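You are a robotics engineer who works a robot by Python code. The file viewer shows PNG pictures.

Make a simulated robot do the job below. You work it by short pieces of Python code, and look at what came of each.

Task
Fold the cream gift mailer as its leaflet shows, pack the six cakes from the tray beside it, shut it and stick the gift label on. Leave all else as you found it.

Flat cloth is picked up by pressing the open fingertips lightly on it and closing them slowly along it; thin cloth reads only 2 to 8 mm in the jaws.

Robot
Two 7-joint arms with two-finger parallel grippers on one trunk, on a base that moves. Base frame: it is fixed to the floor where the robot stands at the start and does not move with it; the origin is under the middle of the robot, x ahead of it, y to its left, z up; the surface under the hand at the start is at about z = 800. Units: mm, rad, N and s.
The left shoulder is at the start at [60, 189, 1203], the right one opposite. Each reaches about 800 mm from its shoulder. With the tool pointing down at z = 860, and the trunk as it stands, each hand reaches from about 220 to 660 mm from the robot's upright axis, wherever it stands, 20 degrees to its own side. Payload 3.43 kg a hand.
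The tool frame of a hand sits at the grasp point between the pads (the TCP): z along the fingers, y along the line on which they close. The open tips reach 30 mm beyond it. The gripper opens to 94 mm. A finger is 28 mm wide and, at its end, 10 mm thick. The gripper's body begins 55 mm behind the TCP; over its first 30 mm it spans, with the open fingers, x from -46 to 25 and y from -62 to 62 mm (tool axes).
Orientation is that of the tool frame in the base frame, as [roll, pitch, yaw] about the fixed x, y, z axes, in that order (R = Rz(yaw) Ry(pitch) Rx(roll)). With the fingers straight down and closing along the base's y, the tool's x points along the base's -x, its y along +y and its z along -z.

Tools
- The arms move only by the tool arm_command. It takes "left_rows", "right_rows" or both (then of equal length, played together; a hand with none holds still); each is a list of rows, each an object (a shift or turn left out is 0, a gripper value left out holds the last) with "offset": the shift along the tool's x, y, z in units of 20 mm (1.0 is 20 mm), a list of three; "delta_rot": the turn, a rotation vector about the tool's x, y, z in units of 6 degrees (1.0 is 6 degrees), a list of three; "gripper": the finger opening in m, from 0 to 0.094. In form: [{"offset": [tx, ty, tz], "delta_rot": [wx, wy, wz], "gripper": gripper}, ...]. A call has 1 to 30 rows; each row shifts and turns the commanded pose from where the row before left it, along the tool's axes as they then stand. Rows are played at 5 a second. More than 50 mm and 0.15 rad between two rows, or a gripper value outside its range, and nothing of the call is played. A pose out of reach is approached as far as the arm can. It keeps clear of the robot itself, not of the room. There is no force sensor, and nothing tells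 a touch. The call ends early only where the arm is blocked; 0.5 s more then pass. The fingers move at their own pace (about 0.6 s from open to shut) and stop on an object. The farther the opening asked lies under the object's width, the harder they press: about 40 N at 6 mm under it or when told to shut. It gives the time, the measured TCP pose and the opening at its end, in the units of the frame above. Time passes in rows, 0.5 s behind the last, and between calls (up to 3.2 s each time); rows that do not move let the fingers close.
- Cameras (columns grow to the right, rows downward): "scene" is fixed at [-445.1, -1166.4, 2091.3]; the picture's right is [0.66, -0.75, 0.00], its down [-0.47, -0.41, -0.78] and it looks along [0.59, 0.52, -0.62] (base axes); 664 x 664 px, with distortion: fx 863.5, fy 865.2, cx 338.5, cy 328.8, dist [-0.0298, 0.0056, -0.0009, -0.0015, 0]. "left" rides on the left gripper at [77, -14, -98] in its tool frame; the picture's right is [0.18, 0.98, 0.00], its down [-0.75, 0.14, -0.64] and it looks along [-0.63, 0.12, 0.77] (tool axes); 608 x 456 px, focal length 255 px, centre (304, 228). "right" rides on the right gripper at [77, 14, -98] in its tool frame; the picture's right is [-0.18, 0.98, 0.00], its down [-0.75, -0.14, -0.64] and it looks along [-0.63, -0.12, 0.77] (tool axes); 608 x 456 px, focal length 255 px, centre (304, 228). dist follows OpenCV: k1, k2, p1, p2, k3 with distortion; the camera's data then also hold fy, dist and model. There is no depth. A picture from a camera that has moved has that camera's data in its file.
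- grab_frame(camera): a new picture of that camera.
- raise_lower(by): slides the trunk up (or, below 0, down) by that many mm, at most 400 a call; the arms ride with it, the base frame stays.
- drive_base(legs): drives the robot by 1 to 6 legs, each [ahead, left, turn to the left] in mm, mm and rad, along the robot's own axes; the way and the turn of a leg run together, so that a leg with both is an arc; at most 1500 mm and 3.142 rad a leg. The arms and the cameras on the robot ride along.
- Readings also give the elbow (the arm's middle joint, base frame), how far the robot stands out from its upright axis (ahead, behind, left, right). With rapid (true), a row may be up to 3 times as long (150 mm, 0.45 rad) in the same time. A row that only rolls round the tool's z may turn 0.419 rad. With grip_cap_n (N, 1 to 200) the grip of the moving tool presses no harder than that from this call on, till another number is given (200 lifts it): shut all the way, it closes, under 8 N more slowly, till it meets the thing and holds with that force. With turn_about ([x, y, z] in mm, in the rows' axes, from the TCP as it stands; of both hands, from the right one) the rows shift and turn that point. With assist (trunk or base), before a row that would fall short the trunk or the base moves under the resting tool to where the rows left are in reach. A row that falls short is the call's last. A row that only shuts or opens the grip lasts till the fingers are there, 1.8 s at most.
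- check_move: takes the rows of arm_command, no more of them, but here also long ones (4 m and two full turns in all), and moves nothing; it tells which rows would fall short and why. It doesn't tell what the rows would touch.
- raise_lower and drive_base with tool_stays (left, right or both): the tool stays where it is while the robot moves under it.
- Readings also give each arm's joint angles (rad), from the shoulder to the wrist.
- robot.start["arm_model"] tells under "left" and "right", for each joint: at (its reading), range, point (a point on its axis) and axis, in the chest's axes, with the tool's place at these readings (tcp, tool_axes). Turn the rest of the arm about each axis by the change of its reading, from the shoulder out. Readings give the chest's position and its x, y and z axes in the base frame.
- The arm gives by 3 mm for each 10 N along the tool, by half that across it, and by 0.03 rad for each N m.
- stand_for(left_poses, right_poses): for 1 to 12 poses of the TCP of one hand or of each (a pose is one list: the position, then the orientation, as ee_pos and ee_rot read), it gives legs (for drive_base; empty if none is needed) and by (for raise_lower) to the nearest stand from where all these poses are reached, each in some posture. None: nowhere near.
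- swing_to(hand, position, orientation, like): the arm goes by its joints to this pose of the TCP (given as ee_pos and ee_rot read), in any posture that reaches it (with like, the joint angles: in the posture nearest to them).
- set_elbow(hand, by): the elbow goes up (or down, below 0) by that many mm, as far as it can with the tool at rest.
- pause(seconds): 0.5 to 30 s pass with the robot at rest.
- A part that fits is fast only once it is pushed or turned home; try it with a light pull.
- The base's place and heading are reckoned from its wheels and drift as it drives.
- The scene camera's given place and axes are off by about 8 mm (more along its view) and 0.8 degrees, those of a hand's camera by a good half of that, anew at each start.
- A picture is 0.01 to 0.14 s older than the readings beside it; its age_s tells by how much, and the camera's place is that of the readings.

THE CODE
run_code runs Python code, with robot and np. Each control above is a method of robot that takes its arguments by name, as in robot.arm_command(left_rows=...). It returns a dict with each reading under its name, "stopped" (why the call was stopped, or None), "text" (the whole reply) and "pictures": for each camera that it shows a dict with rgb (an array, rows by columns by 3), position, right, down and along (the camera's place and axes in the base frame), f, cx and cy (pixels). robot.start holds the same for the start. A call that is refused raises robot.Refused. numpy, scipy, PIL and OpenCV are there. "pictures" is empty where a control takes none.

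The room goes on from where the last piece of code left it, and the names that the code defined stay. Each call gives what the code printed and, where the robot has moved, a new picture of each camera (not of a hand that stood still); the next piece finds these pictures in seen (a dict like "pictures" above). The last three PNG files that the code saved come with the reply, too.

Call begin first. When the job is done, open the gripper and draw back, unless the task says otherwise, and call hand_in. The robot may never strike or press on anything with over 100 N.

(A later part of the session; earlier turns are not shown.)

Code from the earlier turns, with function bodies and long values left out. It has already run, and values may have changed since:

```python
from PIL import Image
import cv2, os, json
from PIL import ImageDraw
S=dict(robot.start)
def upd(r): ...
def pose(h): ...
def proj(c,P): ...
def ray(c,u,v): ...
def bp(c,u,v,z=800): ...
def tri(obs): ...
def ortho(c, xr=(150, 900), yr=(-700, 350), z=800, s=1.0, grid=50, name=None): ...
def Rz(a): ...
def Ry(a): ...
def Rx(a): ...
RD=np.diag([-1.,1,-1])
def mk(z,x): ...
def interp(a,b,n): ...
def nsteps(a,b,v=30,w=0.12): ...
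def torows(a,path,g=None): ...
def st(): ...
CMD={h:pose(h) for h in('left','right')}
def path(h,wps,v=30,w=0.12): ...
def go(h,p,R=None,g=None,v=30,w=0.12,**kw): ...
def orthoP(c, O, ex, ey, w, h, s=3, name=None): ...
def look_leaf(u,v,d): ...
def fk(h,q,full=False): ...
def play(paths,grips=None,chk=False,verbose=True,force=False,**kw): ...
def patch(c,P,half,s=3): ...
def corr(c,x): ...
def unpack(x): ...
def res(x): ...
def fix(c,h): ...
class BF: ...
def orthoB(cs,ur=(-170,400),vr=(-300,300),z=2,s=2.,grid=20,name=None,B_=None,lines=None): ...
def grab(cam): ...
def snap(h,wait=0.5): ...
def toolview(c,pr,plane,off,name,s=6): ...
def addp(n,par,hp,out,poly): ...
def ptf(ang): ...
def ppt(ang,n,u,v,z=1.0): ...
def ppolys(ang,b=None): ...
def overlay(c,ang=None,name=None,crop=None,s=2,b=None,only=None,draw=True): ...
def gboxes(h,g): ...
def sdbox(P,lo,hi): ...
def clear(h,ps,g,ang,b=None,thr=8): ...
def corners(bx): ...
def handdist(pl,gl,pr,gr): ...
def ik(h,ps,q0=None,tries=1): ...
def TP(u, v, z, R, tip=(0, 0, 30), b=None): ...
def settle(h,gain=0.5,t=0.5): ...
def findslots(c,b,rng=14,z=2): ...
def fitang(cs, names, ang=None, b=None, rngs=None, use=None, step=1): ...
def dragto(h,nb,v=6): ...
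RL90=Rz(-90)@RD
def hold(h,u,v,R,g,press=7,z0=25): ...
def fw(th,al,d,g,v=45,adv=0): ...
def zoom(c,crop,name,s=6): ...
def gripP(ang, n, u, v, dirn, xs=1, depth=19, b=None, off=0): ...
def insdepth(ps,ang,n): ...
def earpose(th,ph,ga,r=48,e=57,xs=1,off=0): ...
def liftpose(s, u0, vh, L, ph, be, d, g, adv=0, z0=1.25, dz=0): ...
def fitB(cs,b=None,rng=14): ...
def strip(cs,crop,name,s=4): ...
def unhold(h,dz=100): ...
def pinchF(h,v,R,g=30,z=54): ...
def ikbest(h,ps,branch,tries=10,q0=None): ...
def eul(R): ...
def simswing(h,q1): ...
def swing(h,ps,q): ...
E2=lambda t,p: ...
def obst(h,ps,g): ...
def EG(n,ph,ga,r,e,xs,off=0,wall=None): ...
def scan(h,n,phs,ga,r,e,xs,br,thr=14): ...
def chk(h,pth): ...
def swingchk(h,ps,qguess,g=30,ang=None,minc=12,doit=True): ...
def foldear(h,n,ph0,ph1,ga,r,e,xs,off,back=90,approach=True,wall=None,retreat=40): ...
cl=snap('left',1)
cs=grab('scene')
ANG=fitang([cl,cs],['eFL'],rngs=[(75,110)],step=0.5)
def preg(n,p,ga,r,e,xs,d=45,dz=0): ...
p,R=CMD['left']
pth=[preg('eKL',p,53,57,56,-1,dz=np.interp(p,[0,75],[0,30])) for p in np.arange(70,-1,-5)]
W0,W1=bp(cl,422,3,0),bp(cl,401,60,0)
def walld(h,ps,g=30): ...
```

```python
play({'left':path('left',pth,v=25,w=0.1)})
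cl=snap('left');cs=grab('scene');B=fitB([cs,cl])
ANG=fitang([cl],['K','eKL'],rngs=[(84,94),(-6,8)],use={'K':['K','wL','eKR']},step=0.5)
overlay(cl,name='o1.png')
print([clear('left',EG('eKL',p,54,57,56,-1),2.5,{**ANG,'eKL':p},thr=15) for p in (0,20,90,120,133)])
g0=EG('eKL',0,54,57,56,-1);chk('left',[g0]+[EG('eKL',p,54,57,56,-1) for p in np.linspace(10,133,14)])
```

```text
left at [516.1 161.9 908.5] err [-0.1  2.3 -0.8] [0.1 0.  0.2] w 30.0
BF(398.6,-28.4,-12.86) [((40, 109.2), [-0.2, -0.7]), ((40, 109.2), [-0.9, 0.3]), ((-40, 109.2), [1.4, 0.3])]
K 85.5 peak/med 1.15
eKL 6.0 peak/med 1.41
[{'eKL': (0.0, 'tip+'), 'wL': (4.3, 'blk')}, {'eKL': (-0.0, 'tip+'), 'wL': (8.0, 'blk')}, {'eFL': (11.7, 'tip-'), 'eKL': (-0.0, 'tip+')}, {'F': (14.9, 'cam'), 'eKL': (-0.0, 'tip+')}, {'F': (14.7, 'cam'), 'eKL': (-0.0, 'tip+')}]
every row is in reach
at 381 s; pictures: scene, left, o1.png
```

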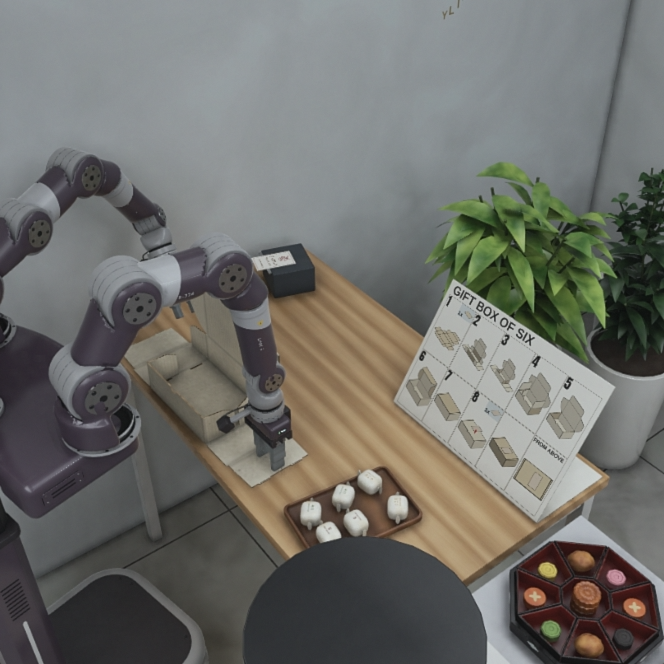

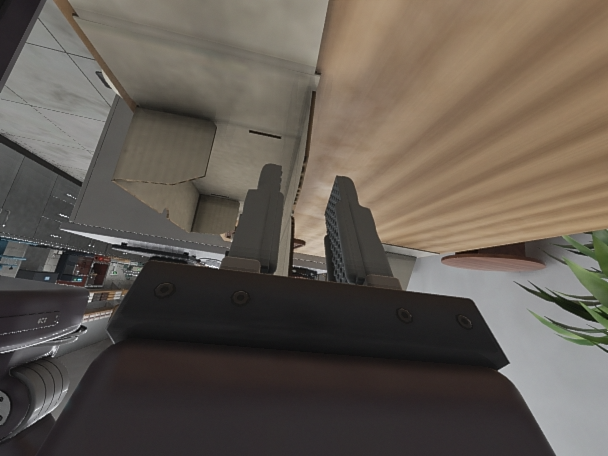

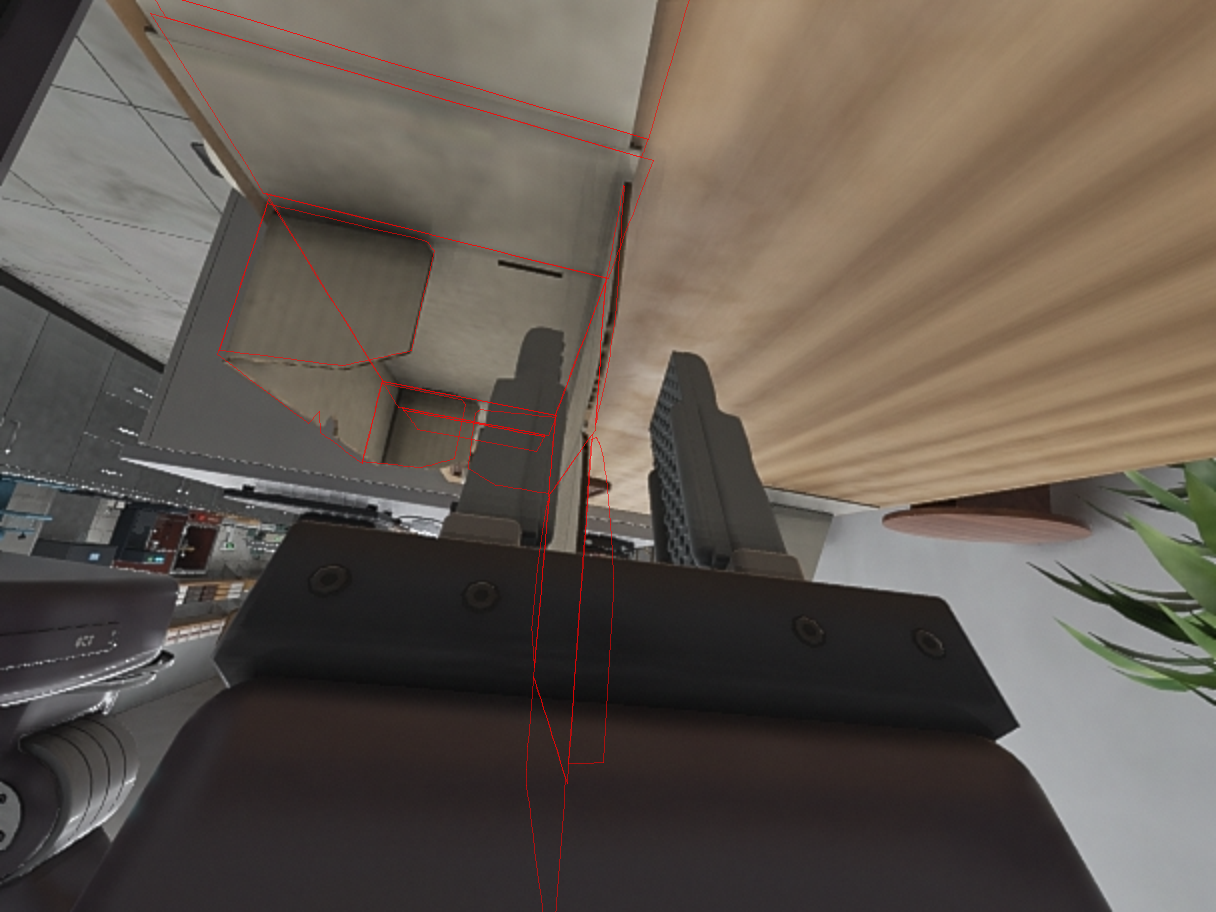

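```python
B=BF(403.5,-31.6,-9.85);ANG.update(K=88.5,eKL=0,eFL=90)
def visible(c,P,PP,skip=None):
    # points P not hidden by the panels
    o=c['position'];vis=np.ones(len(P),bool)
    for n,Q in PP.items():
        nn=np.cross(Q[1]-Q[0],Q[-1]-Q[0]);nn/=np.linalg.norm(nn)
        D=P-o;den=D@nn;t=((Q[0]-o)@nn)/np.where(np.abs(den)<1e-9,1e-9,den)
        m=(t>0)&(t<1)&(np.abs((P-Q[0])@nn)>3.2)
        if not m.any(): continue
        e1=(Q[1]-Q[0])/np.linalg.norm(Q[1]-Q[0]);e2=np.cross(nn,e1)
        X=o+t[:,None]*D-Q[0];poly=np.c_[(Q-Q[0])@e1,(Q-Q[0])@e2].astype(np.float32)
        for i in np.where(m)[0]:
            if cv2.pointPolygonTest(poly,(float(X[i]@e1),float(X[i]@e2)),False)>0: vis[i]=False
    return vis
def overlay(c,ang=None,name=None,crop=None,s=2,b=None,only=None,draw=True):
    ang=ANG if ang is None else ang
    im=Image.fromarray(c['rgb']);crop=crop or (0,0,im.width,im.height)
    im=im.crop(crop).resize((int((crop[2]-crop[0])*s),int((crop[3]-crop[1])*s)),Image.BICUBIC);d=ImageDraw.Draw(im,'RGBA')
    PP=ppolys(ang,b)
    for n,P in PP.items():
        if (only and n not in only) or not draw: continue
        for i in range(len(P)):
            X=np.linspace(P[i],P[(i+1)%len(P)],max(2,int(np.linalg.norm(P[i]-P[(i+1)%len(P)])/5)));uv=proj(c,X);vi=visible(c,X,PP)&(uv[:,0]>-9000)
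            q=(uv+0.5-crop[:2])*s
            for k in range(len(X)-1):
                if vi[k] and vi[k+1]: d.line([tuple(q[k]),tuple(q[k+1])],fill=(255,0,0,150),width=1)
    if name: im.save(name)
    return im
_fs=findslots
def findslots(c,b,rng=14,z=2):
    PP=ppolys(ANG,b)
    return [o for o in _fs(c,b,rng,z) if visible(c,np.array([b.w(o[0][0]+du,o[0][1],2.5) for du in(-15,0,15)]),PP).all()]
overlay(cl,name='o1.png');fitB([cs,cl])
```

```text
BF(403.2,-31.4,-9.85) [((40, 109.2), [0.2, -0.6]), ((40, 109.2), [-0.1, 0.4])]
at 381 s; pictures: o1.png
```

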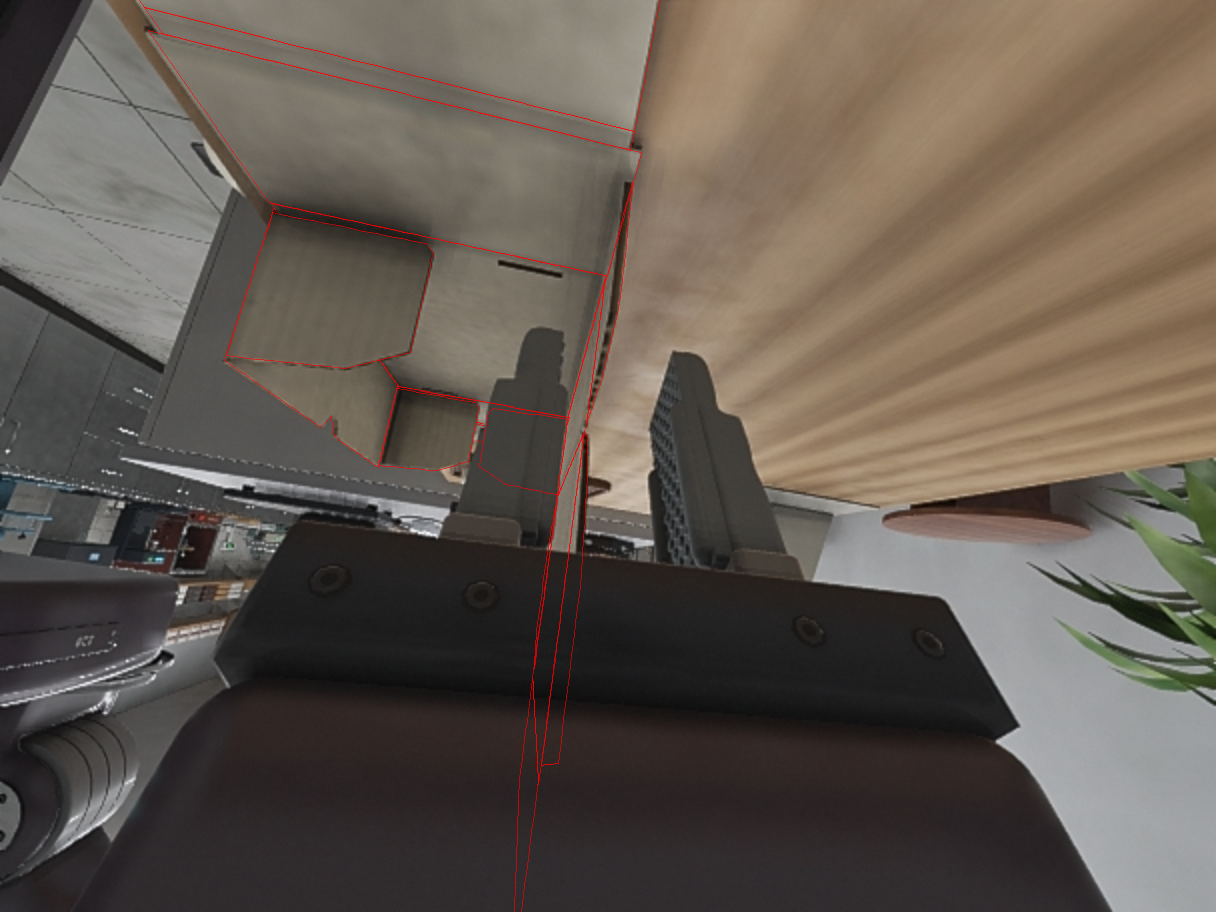

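```python
foldear('left','eKL',0,133,54,57,56,-1,0)
cl=snap('left',1);cs=grab('scene')
ANG['eKL']=88
B=fitB([cs,cl])
ANG=fitang([cl],['eKL'],rngs=[(75,105)],step=0.5)
overlay(cl,name='o1.png')
```

```text
left at [516.2 156.6 905.2] err [ 0.8  0.9 -0.7] [-0. -0.  0.] w 30.0
settle left [ 0.7  1.1 -0.6] [-0.   -0.04  0.03]
left at [510.  132.9 873.4] err [-0.6  0.2 -0.2] [-0. -0.  0.] w 30.0
left at [509.8 132.8 873.4] err [-0.8  0.1 -0.2] [-0.2  0.1  0.2] w 1.7
1.7
left at [443.3  29.9 874.7] err [ 0.4  0.1 -0.2] [ 0.1 -0.   0.6] w 1.7
left at [433.2  77.8 876. ] err [ 0.3 -0.2  0.6] [ 0.2 -0.3  0.3] w 1.7
left at [433.1  77.8 876.2] err [ 0.2 -0.2  0.8] [-0.1  0.1  0.3] w 29.3
left at [411.1  80.8 907.7] err [ 0.5 -1.1 -0.6] [-0.   0.2  0.4] w 29.3
BF(405.0,-32.1,-9.86) [((40, 109.2), [0.6, 0.4]), ((40, 109.2), [-0.4, -0.3])]
eKL 91.5 peak/med 1.87
at 397 s; pictures: scene, left, o1.png
```

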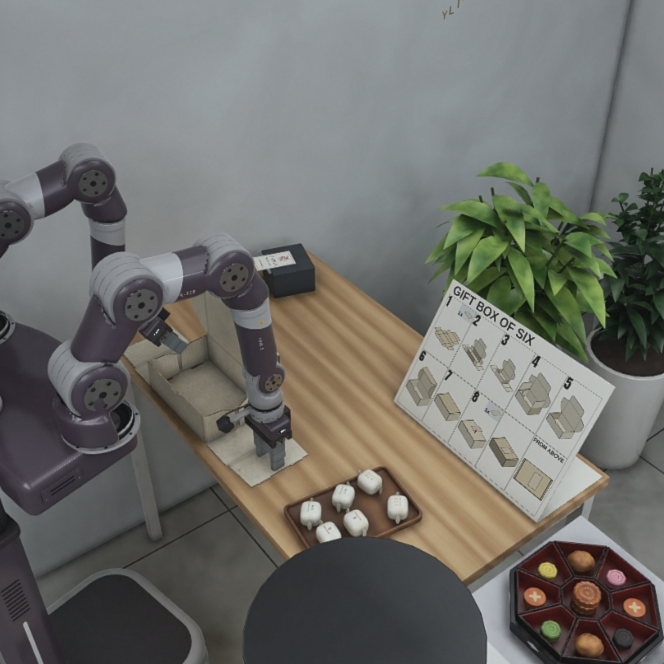

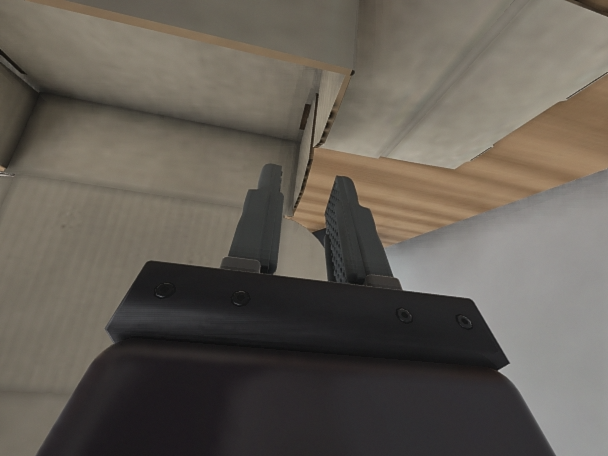

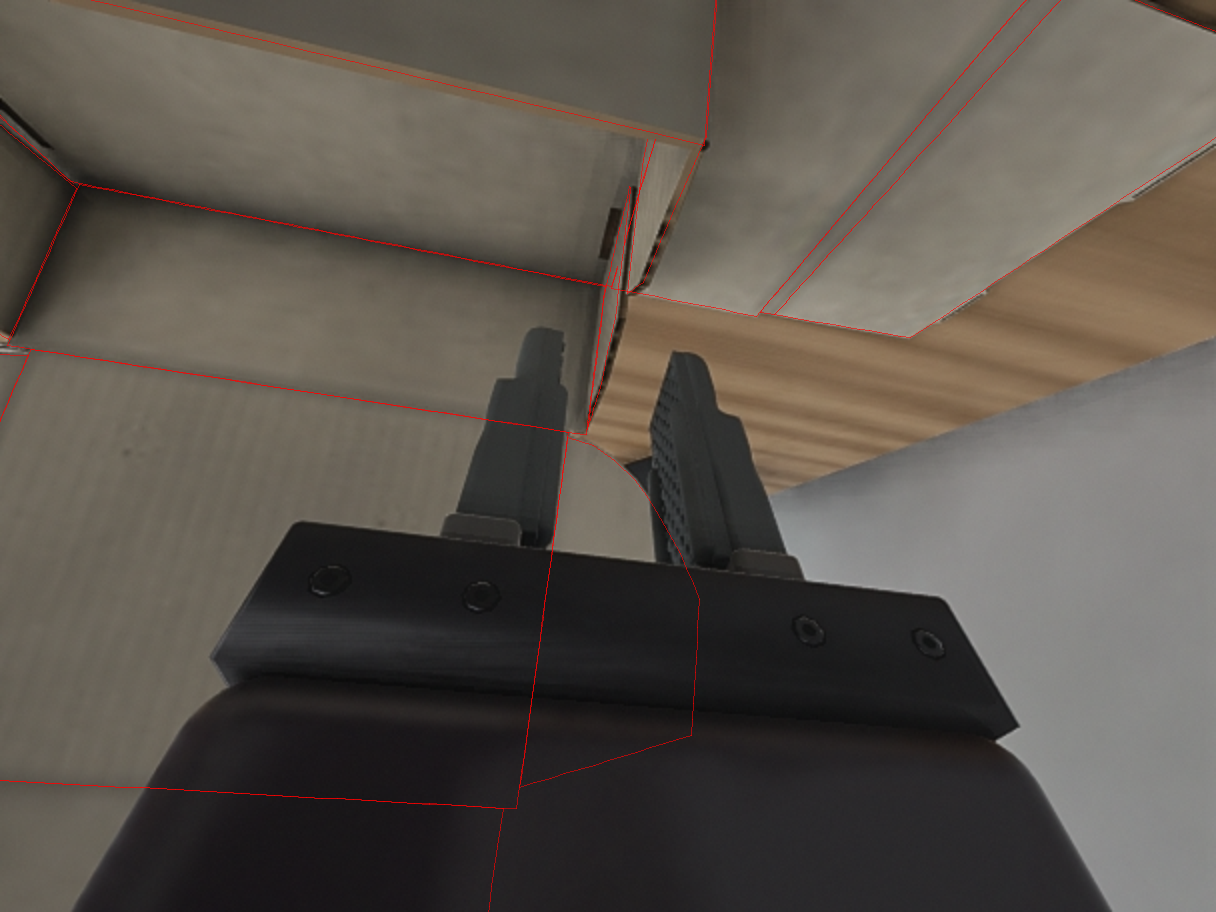

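```python
ANG['eKL']=90.5;B=BF(404,-31.8,-9.85)
p,R=CMD['left'];go('left',p+[-10,20,40],R,v=20)
swingchk('left',TP(-50,90,125,RD),[-0.3,0.2,0.8,1.8,0,0.35,0.1])
unhold('right',120)
def eel(t): return t if t<22 else 22+0.175*(t-22)
def einv(e): return e if e<22 else 22+(e-22)/0.175
def chain(Sa,L=55):
    b=I=0
    for _ in range(20):
        lI=L;lb=L+7.5*np.cos(np.radians(I));lS=lb+74.5*np.cos(np.radians(b+I));e=eel(Sa)*153/145
        I=einv(e*lI/lS);b=einv(e*lb/lS)
    return Sa,b,I
def sidepose(sn,Sa,b,I,be,g,L=55,u=0,edge=True):
    # inner finger's tip rests against the outer face of the inner flap, L from its hinge
    s=1 if sn=='L' else -1;a={**ANG,'S'+sn:Sa,'b'+sn:b,'I'+sn:I}
    R,t=ptf(a)['I'+sn];n=-R[:,2];P=R@np.array([u,s*(198+L),0.])+t
    Rt=Rx(-s*be)@RD;yc=-s*(g/2+5)
    cs_=[np.array([0,y,z]) for y in(-5,5) for z in(0,)]
    d=max(-(Rt@c)@n for c in cs_)
    # the flap's end edge may ride on the finger's back
    E=R@np.array([u,s*270.5,0.])+t;back=Rt@np.array([0,-s*1.,0])
    if edge and back@n<-0.05:
        q=Rt.T@(E-(P+n*d))
        if q[2]<0 and -s*q[1]<5: d+=(5+s*q[1])/(-(back@n))
    return TP(*(P+n*d),Rt,(0,yc,30)),a
for Sa in (5,10,20,30,45,60,75,90):
    ch=chain(Sa);be=np.interp(sum(ch),[0,50,110],[42,42,0]);ps,a=sidepose('R',*ch,be,0)
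    er,q=ikbest('right',ps,1,tries=4)
    print(np.round(ch),round(be),np.round(B.l(ps[0])),clear('right',ps,0,a,thr=10),obst('right',ps,0),round(er,1),np.round(q,2))
```

```text
left at [398.6 101.  949. ] err [-2.  -0.9  0.7] [-0.1  0.1  0.4] w 29.3
q [-0.38  0.26  0.76  1.71 -0.    0.41  0.21] clear 30.9 hands 237.1
swung [-0.233 -0.427  0.1  ] [-0.379, 0.548, 0.218, 2.066, 0.007, 0.309, 0.202] None
[5. 2. 2.] 42 [   0. -279.   16.] {'IR': (-0.2, 'tip+'), 'table': (-13.5, 'tip-')} (5.7, 'body') 0.0 [ 0.75  0.87  0.95  1.04  0.79  0.91 -1.28]
[10.  5.  4.] 42 [  -0. -278.   37.] {'IR': (-0.1, 'tip+'), 'table': (8.4, 'tip-')} (20.2, 'body') 0.0 [ 0.75  0.99  0.52  1.46  0.86  0.83 -1.38]
[20. 10.  9.] 42 [  -0. -265.   77.] {'IR': (-0.0, 'tip+')} (55.6, 'body') 0.0 [ 0.72  0.8   0.64  1.5   0.86  0.85 -1.34]
[30. 12. 10.] 41 [  -0. -248.  103.] {'IR': (0.1, 'tip+')} (86.9, 'body') 0.0 [ 0.67  0.64  0.75  1.51  0.87  0.84 -1.29]
[45. 13. 12.] 28 [  -0. -216.  134.] {'IR': (0.1, 'tip+')} (145.2, 'body') 0.0 [ 0.48  0.46  0.67  1.77  0.9   0.61 -1.15]
[60. 15. 13.] 16 [  -0. -177.  155.] {'IR': (0.1, 'tip+')} (202.8, 'body') 0.0 [ 0.23  0.39  0.54  1.95  0.78  0.39 -0.81]
[75. 16. 14.] 3 [   0. -133.  165.] {'IR': (0.0, 'tip+')} (250.3, 'tip-') 0.0 [-0.05  0.51  0.25  2.1   0.19  0.27  0.03]
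[90. 18. 16.] 0 [  0. -93. 162.] {'IR': (0.6, 'tip+')} (283.3, 'tip-') 0.0 [-0.2  -0.04  1.26  1.33  0.    0.6   0.37]
at 403 s; pictures: scene, right, left
```

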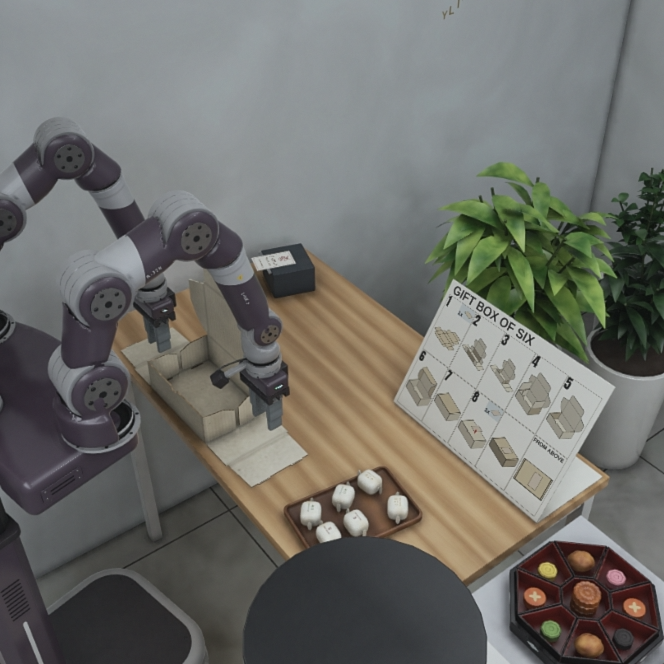

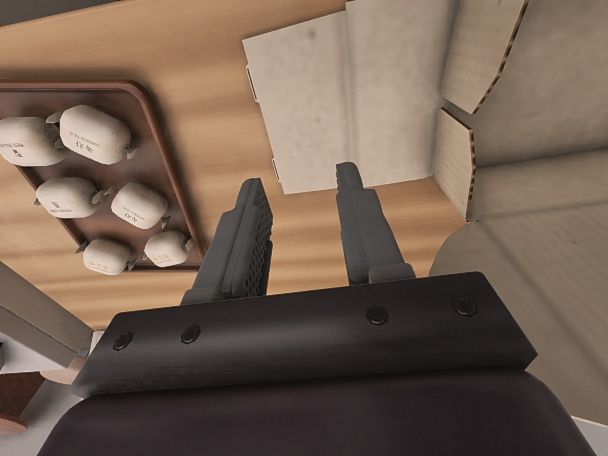

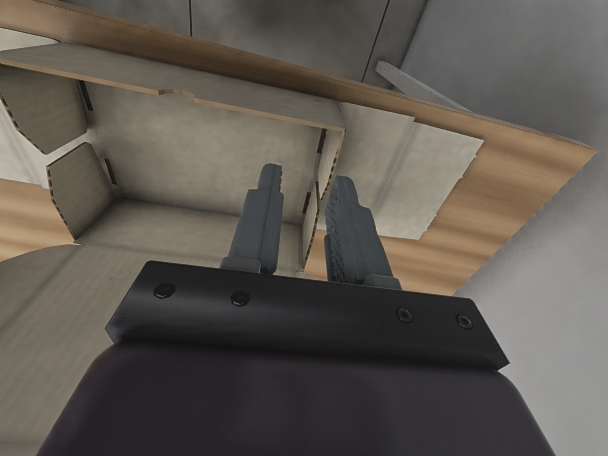

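```python
cl=snap('left');cr=grab('right');cs=grab('scene');B=fitB([cs,cl,cr])
go('right',*TP(0,-290,110,Rx(42)@RD),g=0,v=20,w=0.1)
pinchF('left',28,RL90)
pF=CMD['left'];sh=B.R@np.array([0,28,0.])
go('left',pF[0]+[0,0,58]+sh,pF[1],v=7)
ps,a=sidepose('R',*chain(10),42,0)
go('right',*ps,v=10);settle('right')
cr=snap('right',0);cs=grab('scene')
zoom(cs,(110,280,400,520),'o1.png',4)
```

```text
BF(406.0,-31.8,-9.73) [((40, 109.2), [-0.2, -0.3]), ((40, 109.2), [0.1, 0.1]), ((40, -109.2), [0.0, 0.1])]
right at [ 352.9 -336.7  932.1] err [-0.7  0.7 -0.2] [-0.1 -0.2 -0.3] w 0.0
settle left [-0.9  1.   1.3] [0.2  0.17 0.12]
left at [336.5   9.6 885.6] err [-0.4  0.7  0.9] [-0.  -0.1  0.1] w 2.3
left at [340.9  37.3 941.9] err [-0.7  0.8 -0.8] [0.  0.  0.1] w 2.3
right at [ 360.6 -306.5  837. ] err [ 1.6 -0.9 -0.4] [-0.1 -0.  -0.2] w 0.0
settle right [ 1.1  0.6 -0.5] [-0.09 -0.04 -0.16]
at 418 s; pictures: scene, right, left, o1.png
```

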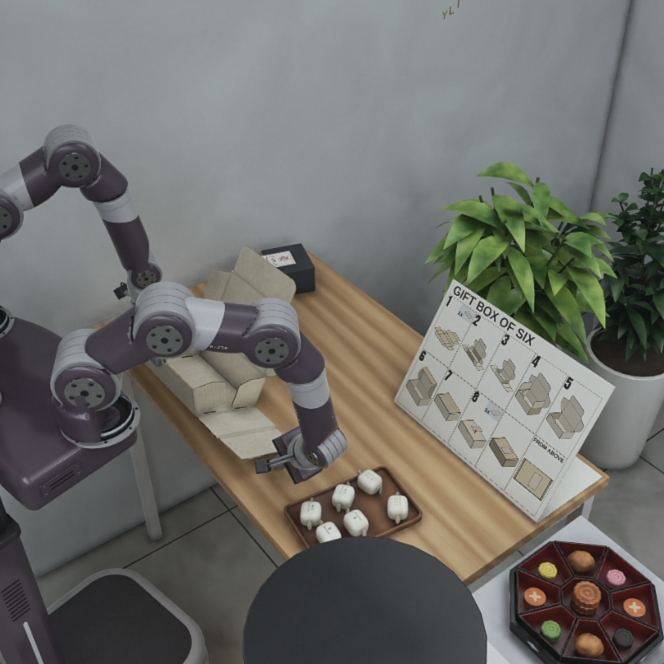

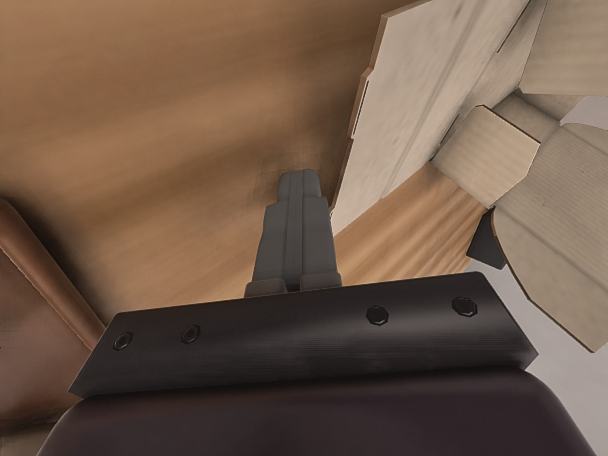

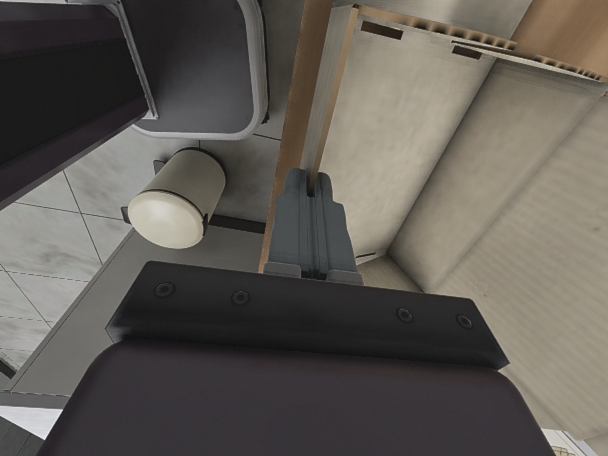

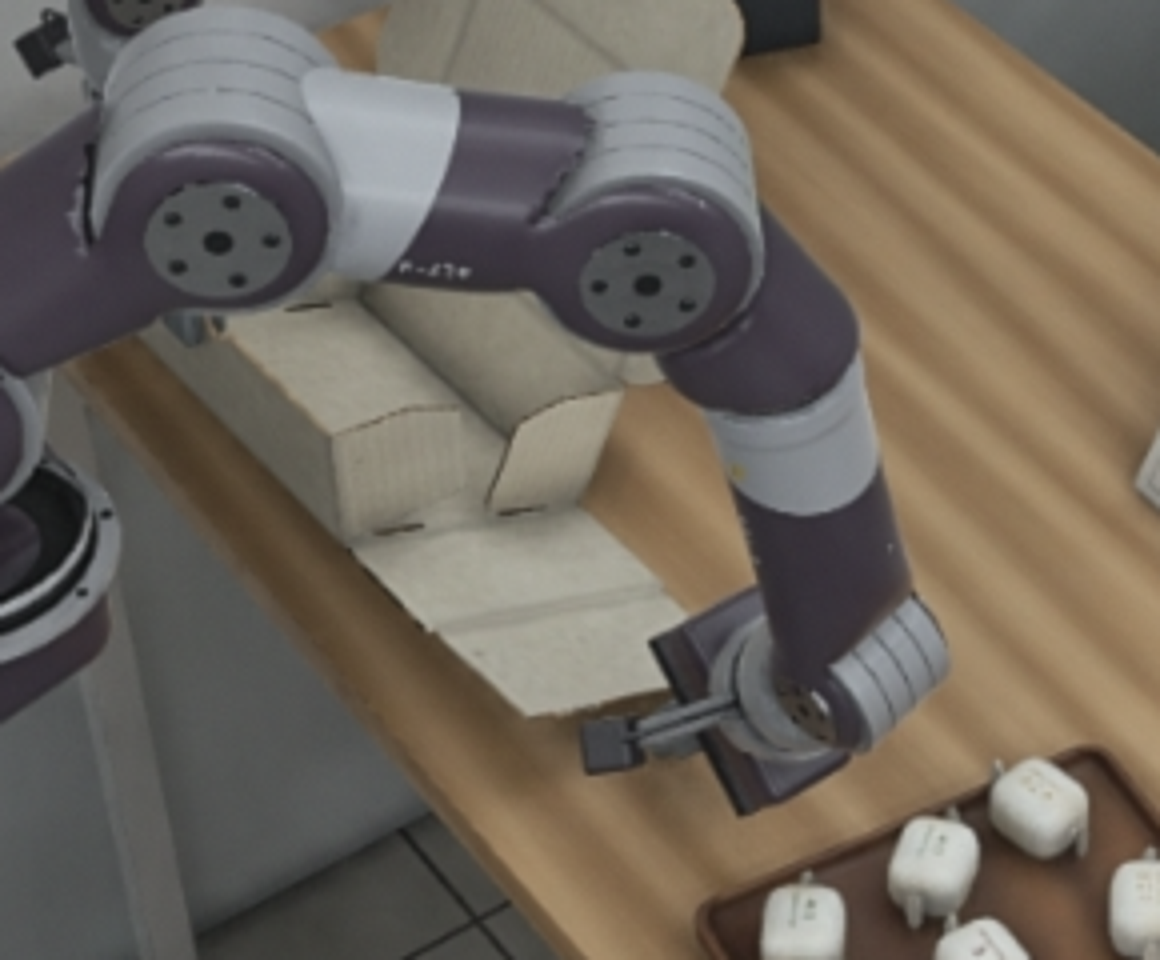

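```python
p,R=CMD['right'];go('right',p+[-3,-15,70],R,v=20)
go('left',pF[0]+[0,0,0.3]+sh*0.5,pF[1],v=6)
go('left',*CMD['left'],g=30)
p,R=CMD['left'];go('left',p+[0,0,45],R,v=15)
cl=snap('left',1);cr=grab('right');cs=grab('scene')
B=fitB([cs,cl],BF(B.o[0]+sh[0]/2,B.o[1]+sh[1]/2,B.a))
overlay(cs,name='o2.png',crop=(90,200,430,520),s=4);overlay(cl,name='o1.png')
```

```text
right at [ 355.9 -321.6  907.2] err [-0.7 -1.3  0.1] [-0.  -0.  -0.2] w 0.0
left at [339.8  23.1 884.1] err [ 0.6  0.4 -0.9] [ 0.   0.  -0.1] w 2.3
left at [339.5  22.5 882.9] err [ 0.3 -0.2 -2.1] [ 0.1  0.2 -0.1] w 30.3
left at [340.1  23.  928.8] err [ 0.9  0.3 -1.2] [ 0.   0.  -0.1] w 30.3
BF(408.4,-17.5,-9.97) [((-40, 109.2), [0.0, -0.8]), ((-40, -109.2), [-0.0, 0.8])]
at 424 s; pictures: scene, right, left, o2.png, o1.png
```

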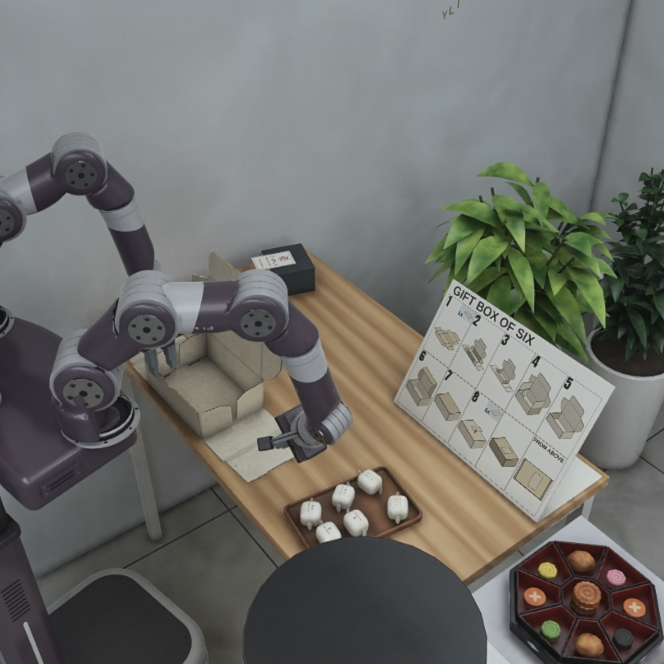

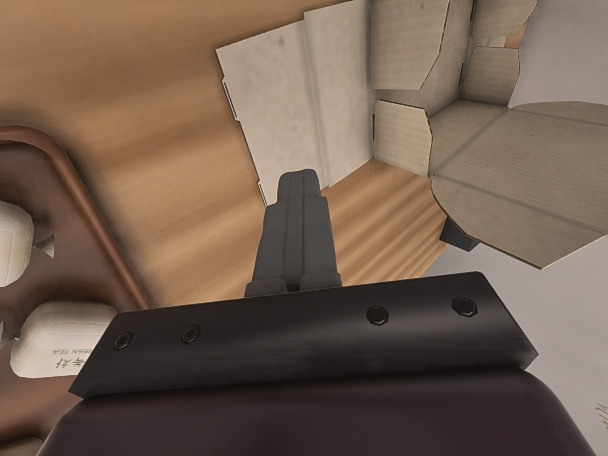

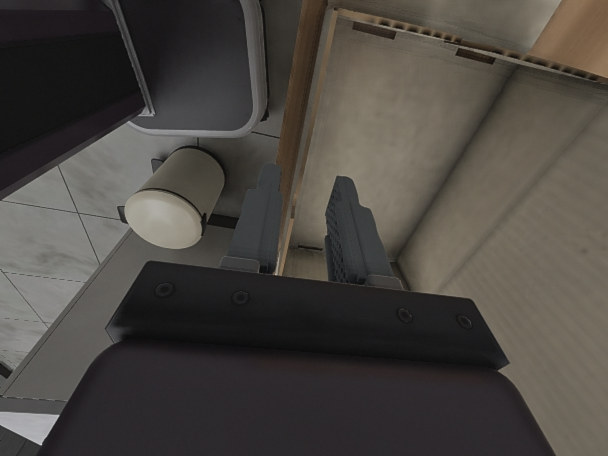

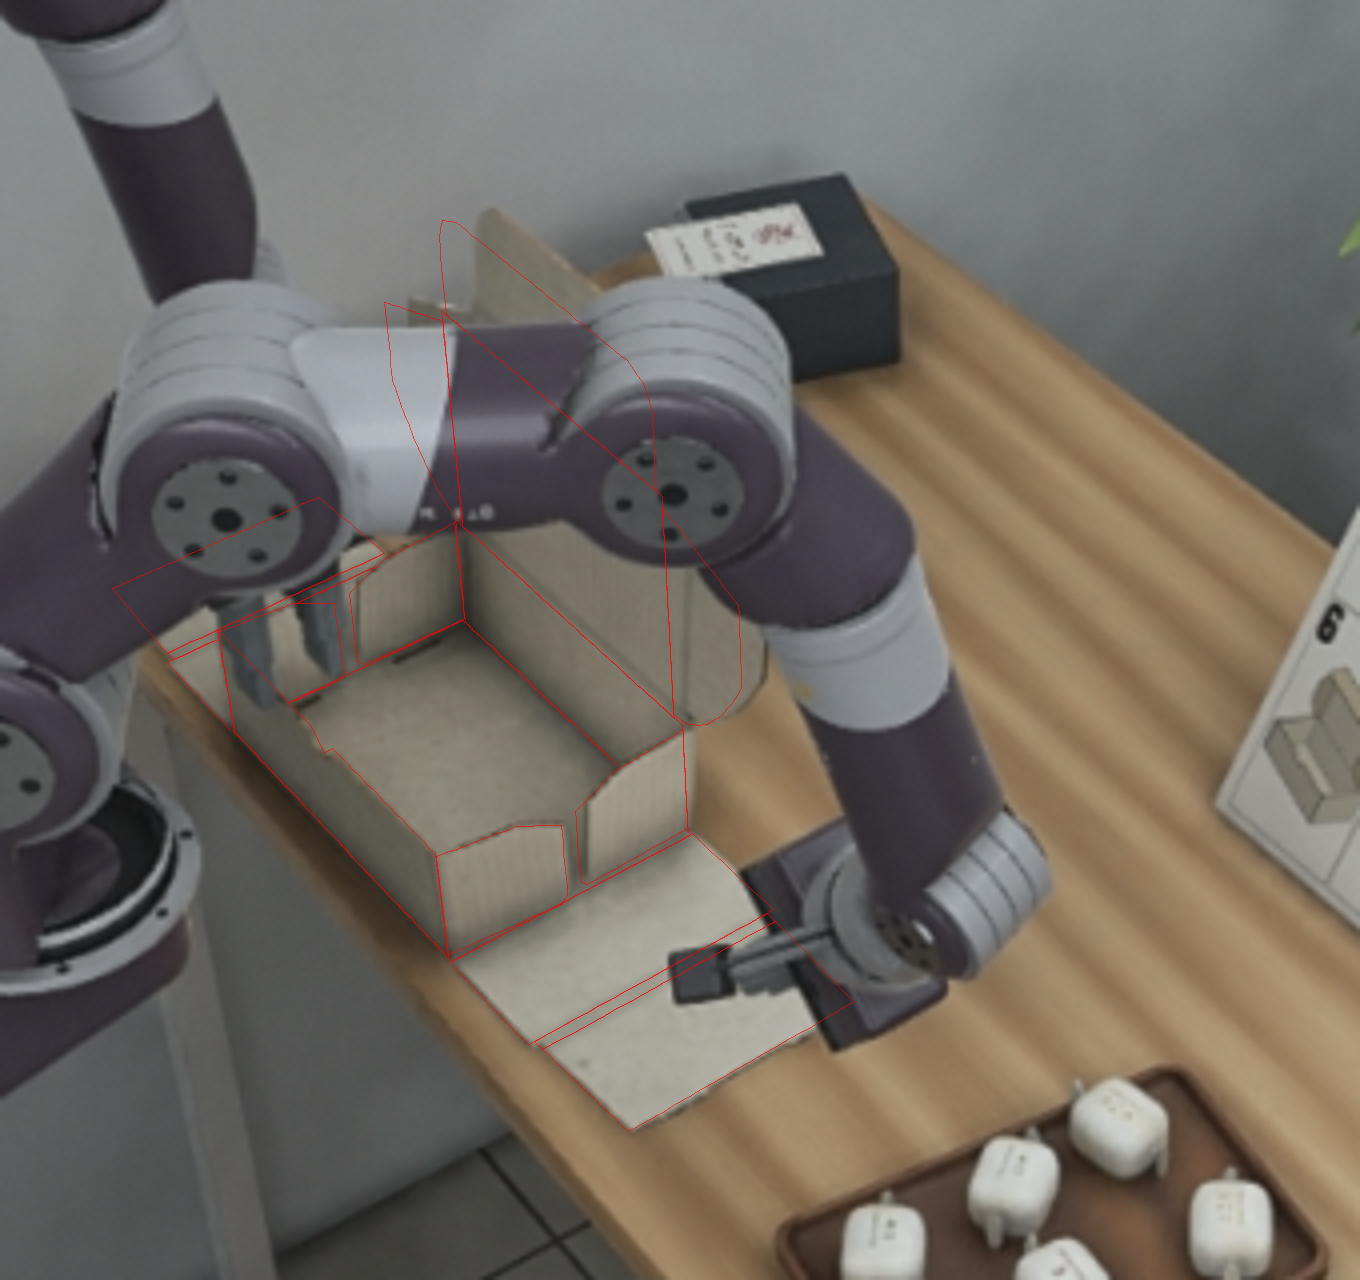

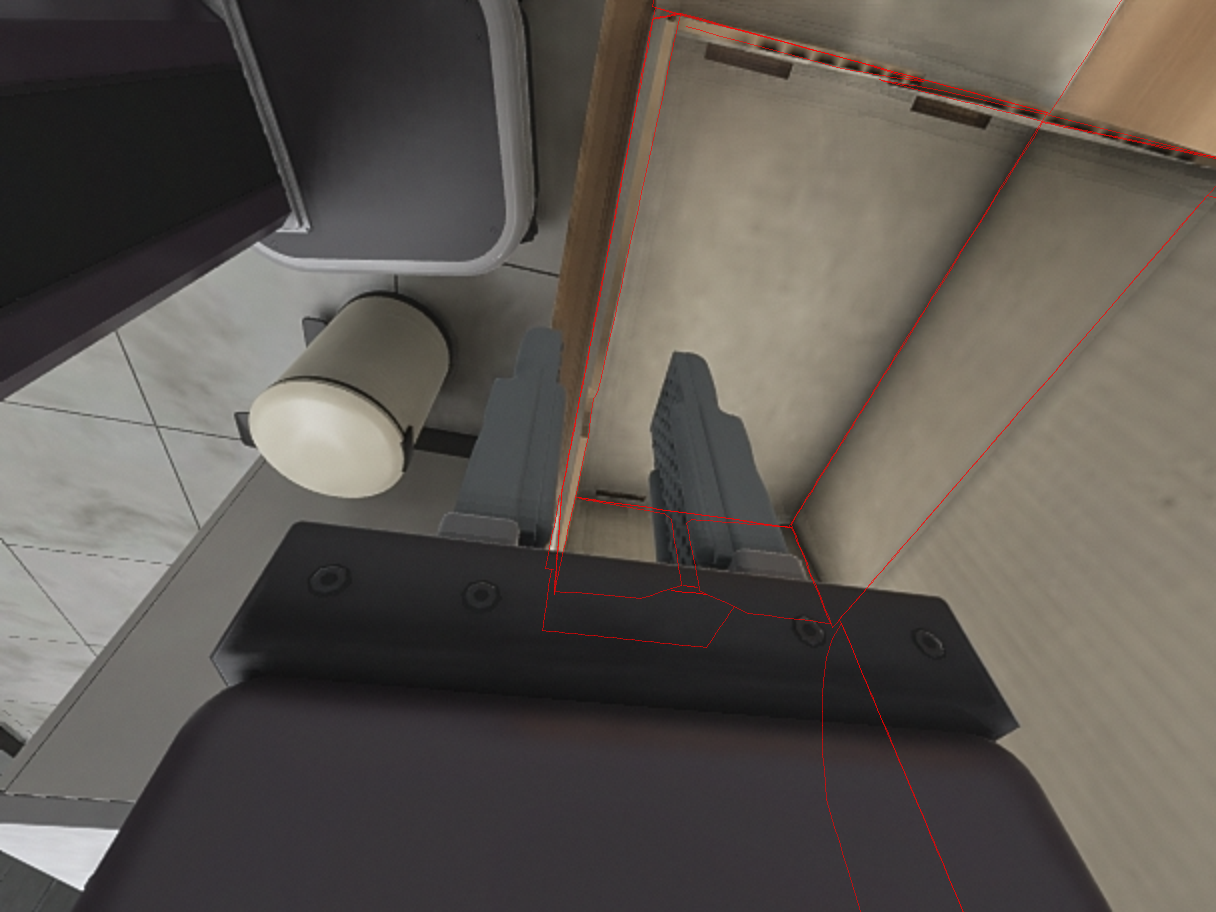

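```python
cl=snap('left',0)
ANG=fitang([cl,cr],['K'],rngs=[(80,92)],use={'K':['K','wR','eKR','eKL']},step=0.5);ANG['F']=90.5
def tipbox(h,p0,s,ang):
    # roll about the bottom's side edge at v=s*116 so that the other side rises
    Q=B.R@Rx(-s*ang)@B.R.T;o=B.w(0,s*116,0);return o+Q@(p0[0]-o),Q@p0[1]
ps,a=sidepose('R',*chain(10),42,0)
go('right',ps[0]-ps[1][:,2]*65,ps[1],v=15)
pinchF('left',28,RL90)
pF=CMD['left']
play({'left':[tipbox('left',pF,1,t) for t in np.arange(1,9.1,1)]})
cr=snap('right');cs=grab('scene')
zoom(cs,(110,280,400,520),'o1.png',4)
```

```text
K 83.5 peak/med 1.33
right at [ 353.8 -332.1  886.2] err [1.  1.9 0.5] [0.  0.1 0.1] w 0.0
settle left [-1.7 -1.2 -0.3] [-0.21 -0.17 -0.21]
left at [338.1  22.  883.7] err [-0.5 -0.4 -0.1] [ 0.1  0.1 -0. ] w 2.3
left at [343.2  36.3 895.4] err [ 2.2 -0.1 -1.3] [ 0. -0. -0.] w 2.6
at 431 s; pictures: scene, right, left, o1.png
```

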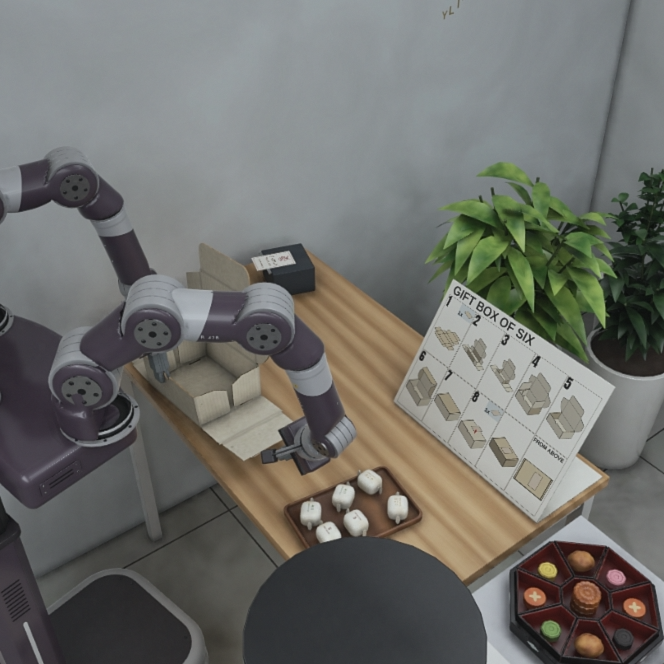

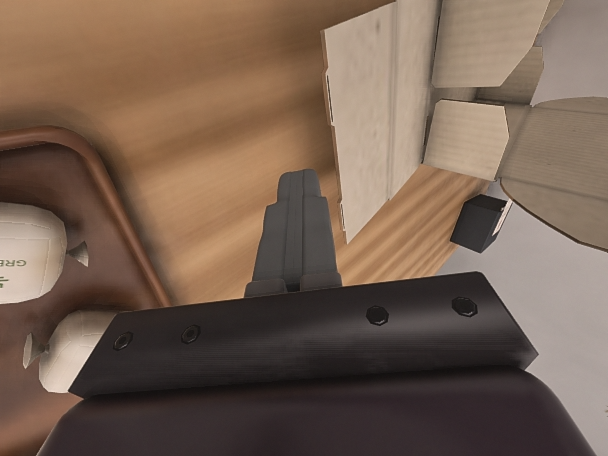

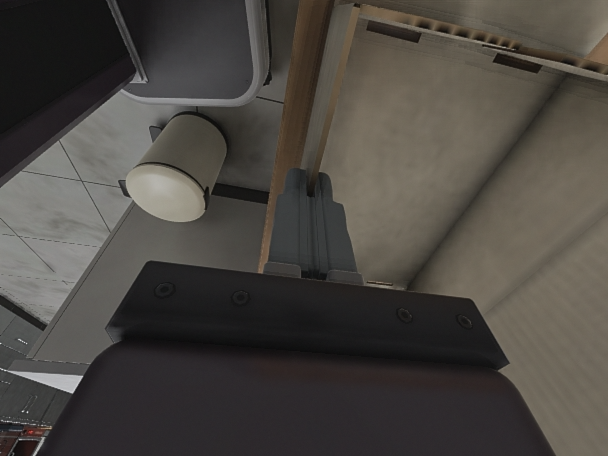

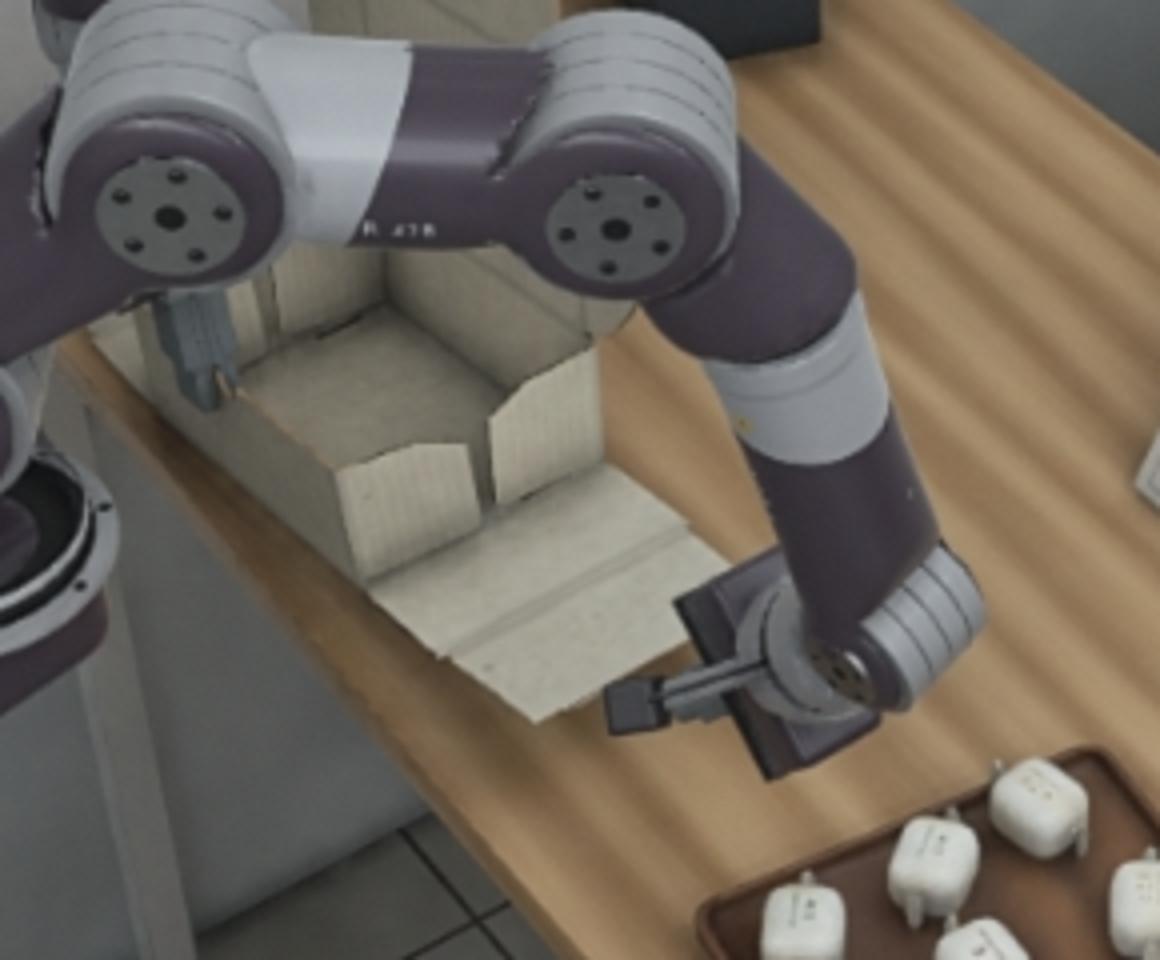

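```python
p,e=tri([(cr,322,30.5),(cs,243.3,459.5)]);print(B.l(p),e)
ps,a=sidepose('R',*chain(10),42,0)
print([np.round(B.l(ps[0]+ps[1]@np.array(t)),1) for t in((0,10,30),(0,10,2),(0,15,2),(0,15,-20))])
```

```text
[ -69.335 -266.815   61.66 ] [array([2.1, 0.2]), array([0.1, 0.5])]
[array([   0. , -250.3,   21.8]), array([  -0. , -269. ,   42.6]), array([   0. , -265.3,   45.9]), array([   0. , -280.1,   62.3])]
at 431 s; pictures: none, as the robot has not moved
```

```python
go('right',ps[0]+B.R@[0,-3,0],ps[1],v=8)
play({'left':[tipbox('left',pF,1,t) for t in np.arange(8,-0.1,-1)]})
go('left',*CMD['left'],g=30)
p,R=CMD['left'];go('left',p+[0,0,45],R,v=15)
go('left',*TP(-5,35,100,RL90),g=70)
cl=snap('left');cs=grab('scene');B=fitB([cs,cl])
hold('left',-5,35,RL90,70,press=6)
cl=snap('left');cs=grab('scene');cr=grab('right');B=fitB([cs,cl])
ANG.update(zip(('SR','bR','IR'),chain(9)))
overlay(cs,name='o2.png',crop=(90,200,430,520),s=4);overlay(cr,name='o1.png')
```

```text
right at [ 358.9 -293.9  837.5] err [-0.9  0.2  0.1] [0.1 0.2 0.1] w 0.0
left at [340.4  24.  884. ] err [1.8 1.6 0.1] [-0.2  0.5  0. ] w 2.6
left at [340.7  22.1 880.9] err [ 2.1 -0.3 -3. ] [0.  0.2 0.1] w 30.4
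left at [339.7  23.8 924.9] err [ 1.1  1.4 -4. ] [0.  0.1 0.1] w 30.4
left at [411.4  18.3 928.9] err [ 1.8  0.5 -1.1] [-0.   0.2 -0. ] w 70.7
BF(410.5,-15.6,-10.22) [((40, 109.2), [0.3, 0.8]), ((40, -109.2), [-0.1, 0.1]), ((-40, -109.2), [-0.1, -0.6])]
left at [414.9  19.7 854.5] err [ 3.1 -0.  -0.5] [0.  0.2 0.1] w 70.7
settle left [ 1.   1.1 -2.4] [-0.1   0.11  0.14]
left at [413.4  20.1 833.2] err [1.6 0.4 6.7] [0.1 0.  0.2] w 70.2
BF(410.5,-15.6,-10.22) []
at 443 s; pictures: scene, right, left, o2.png, o1.png
```

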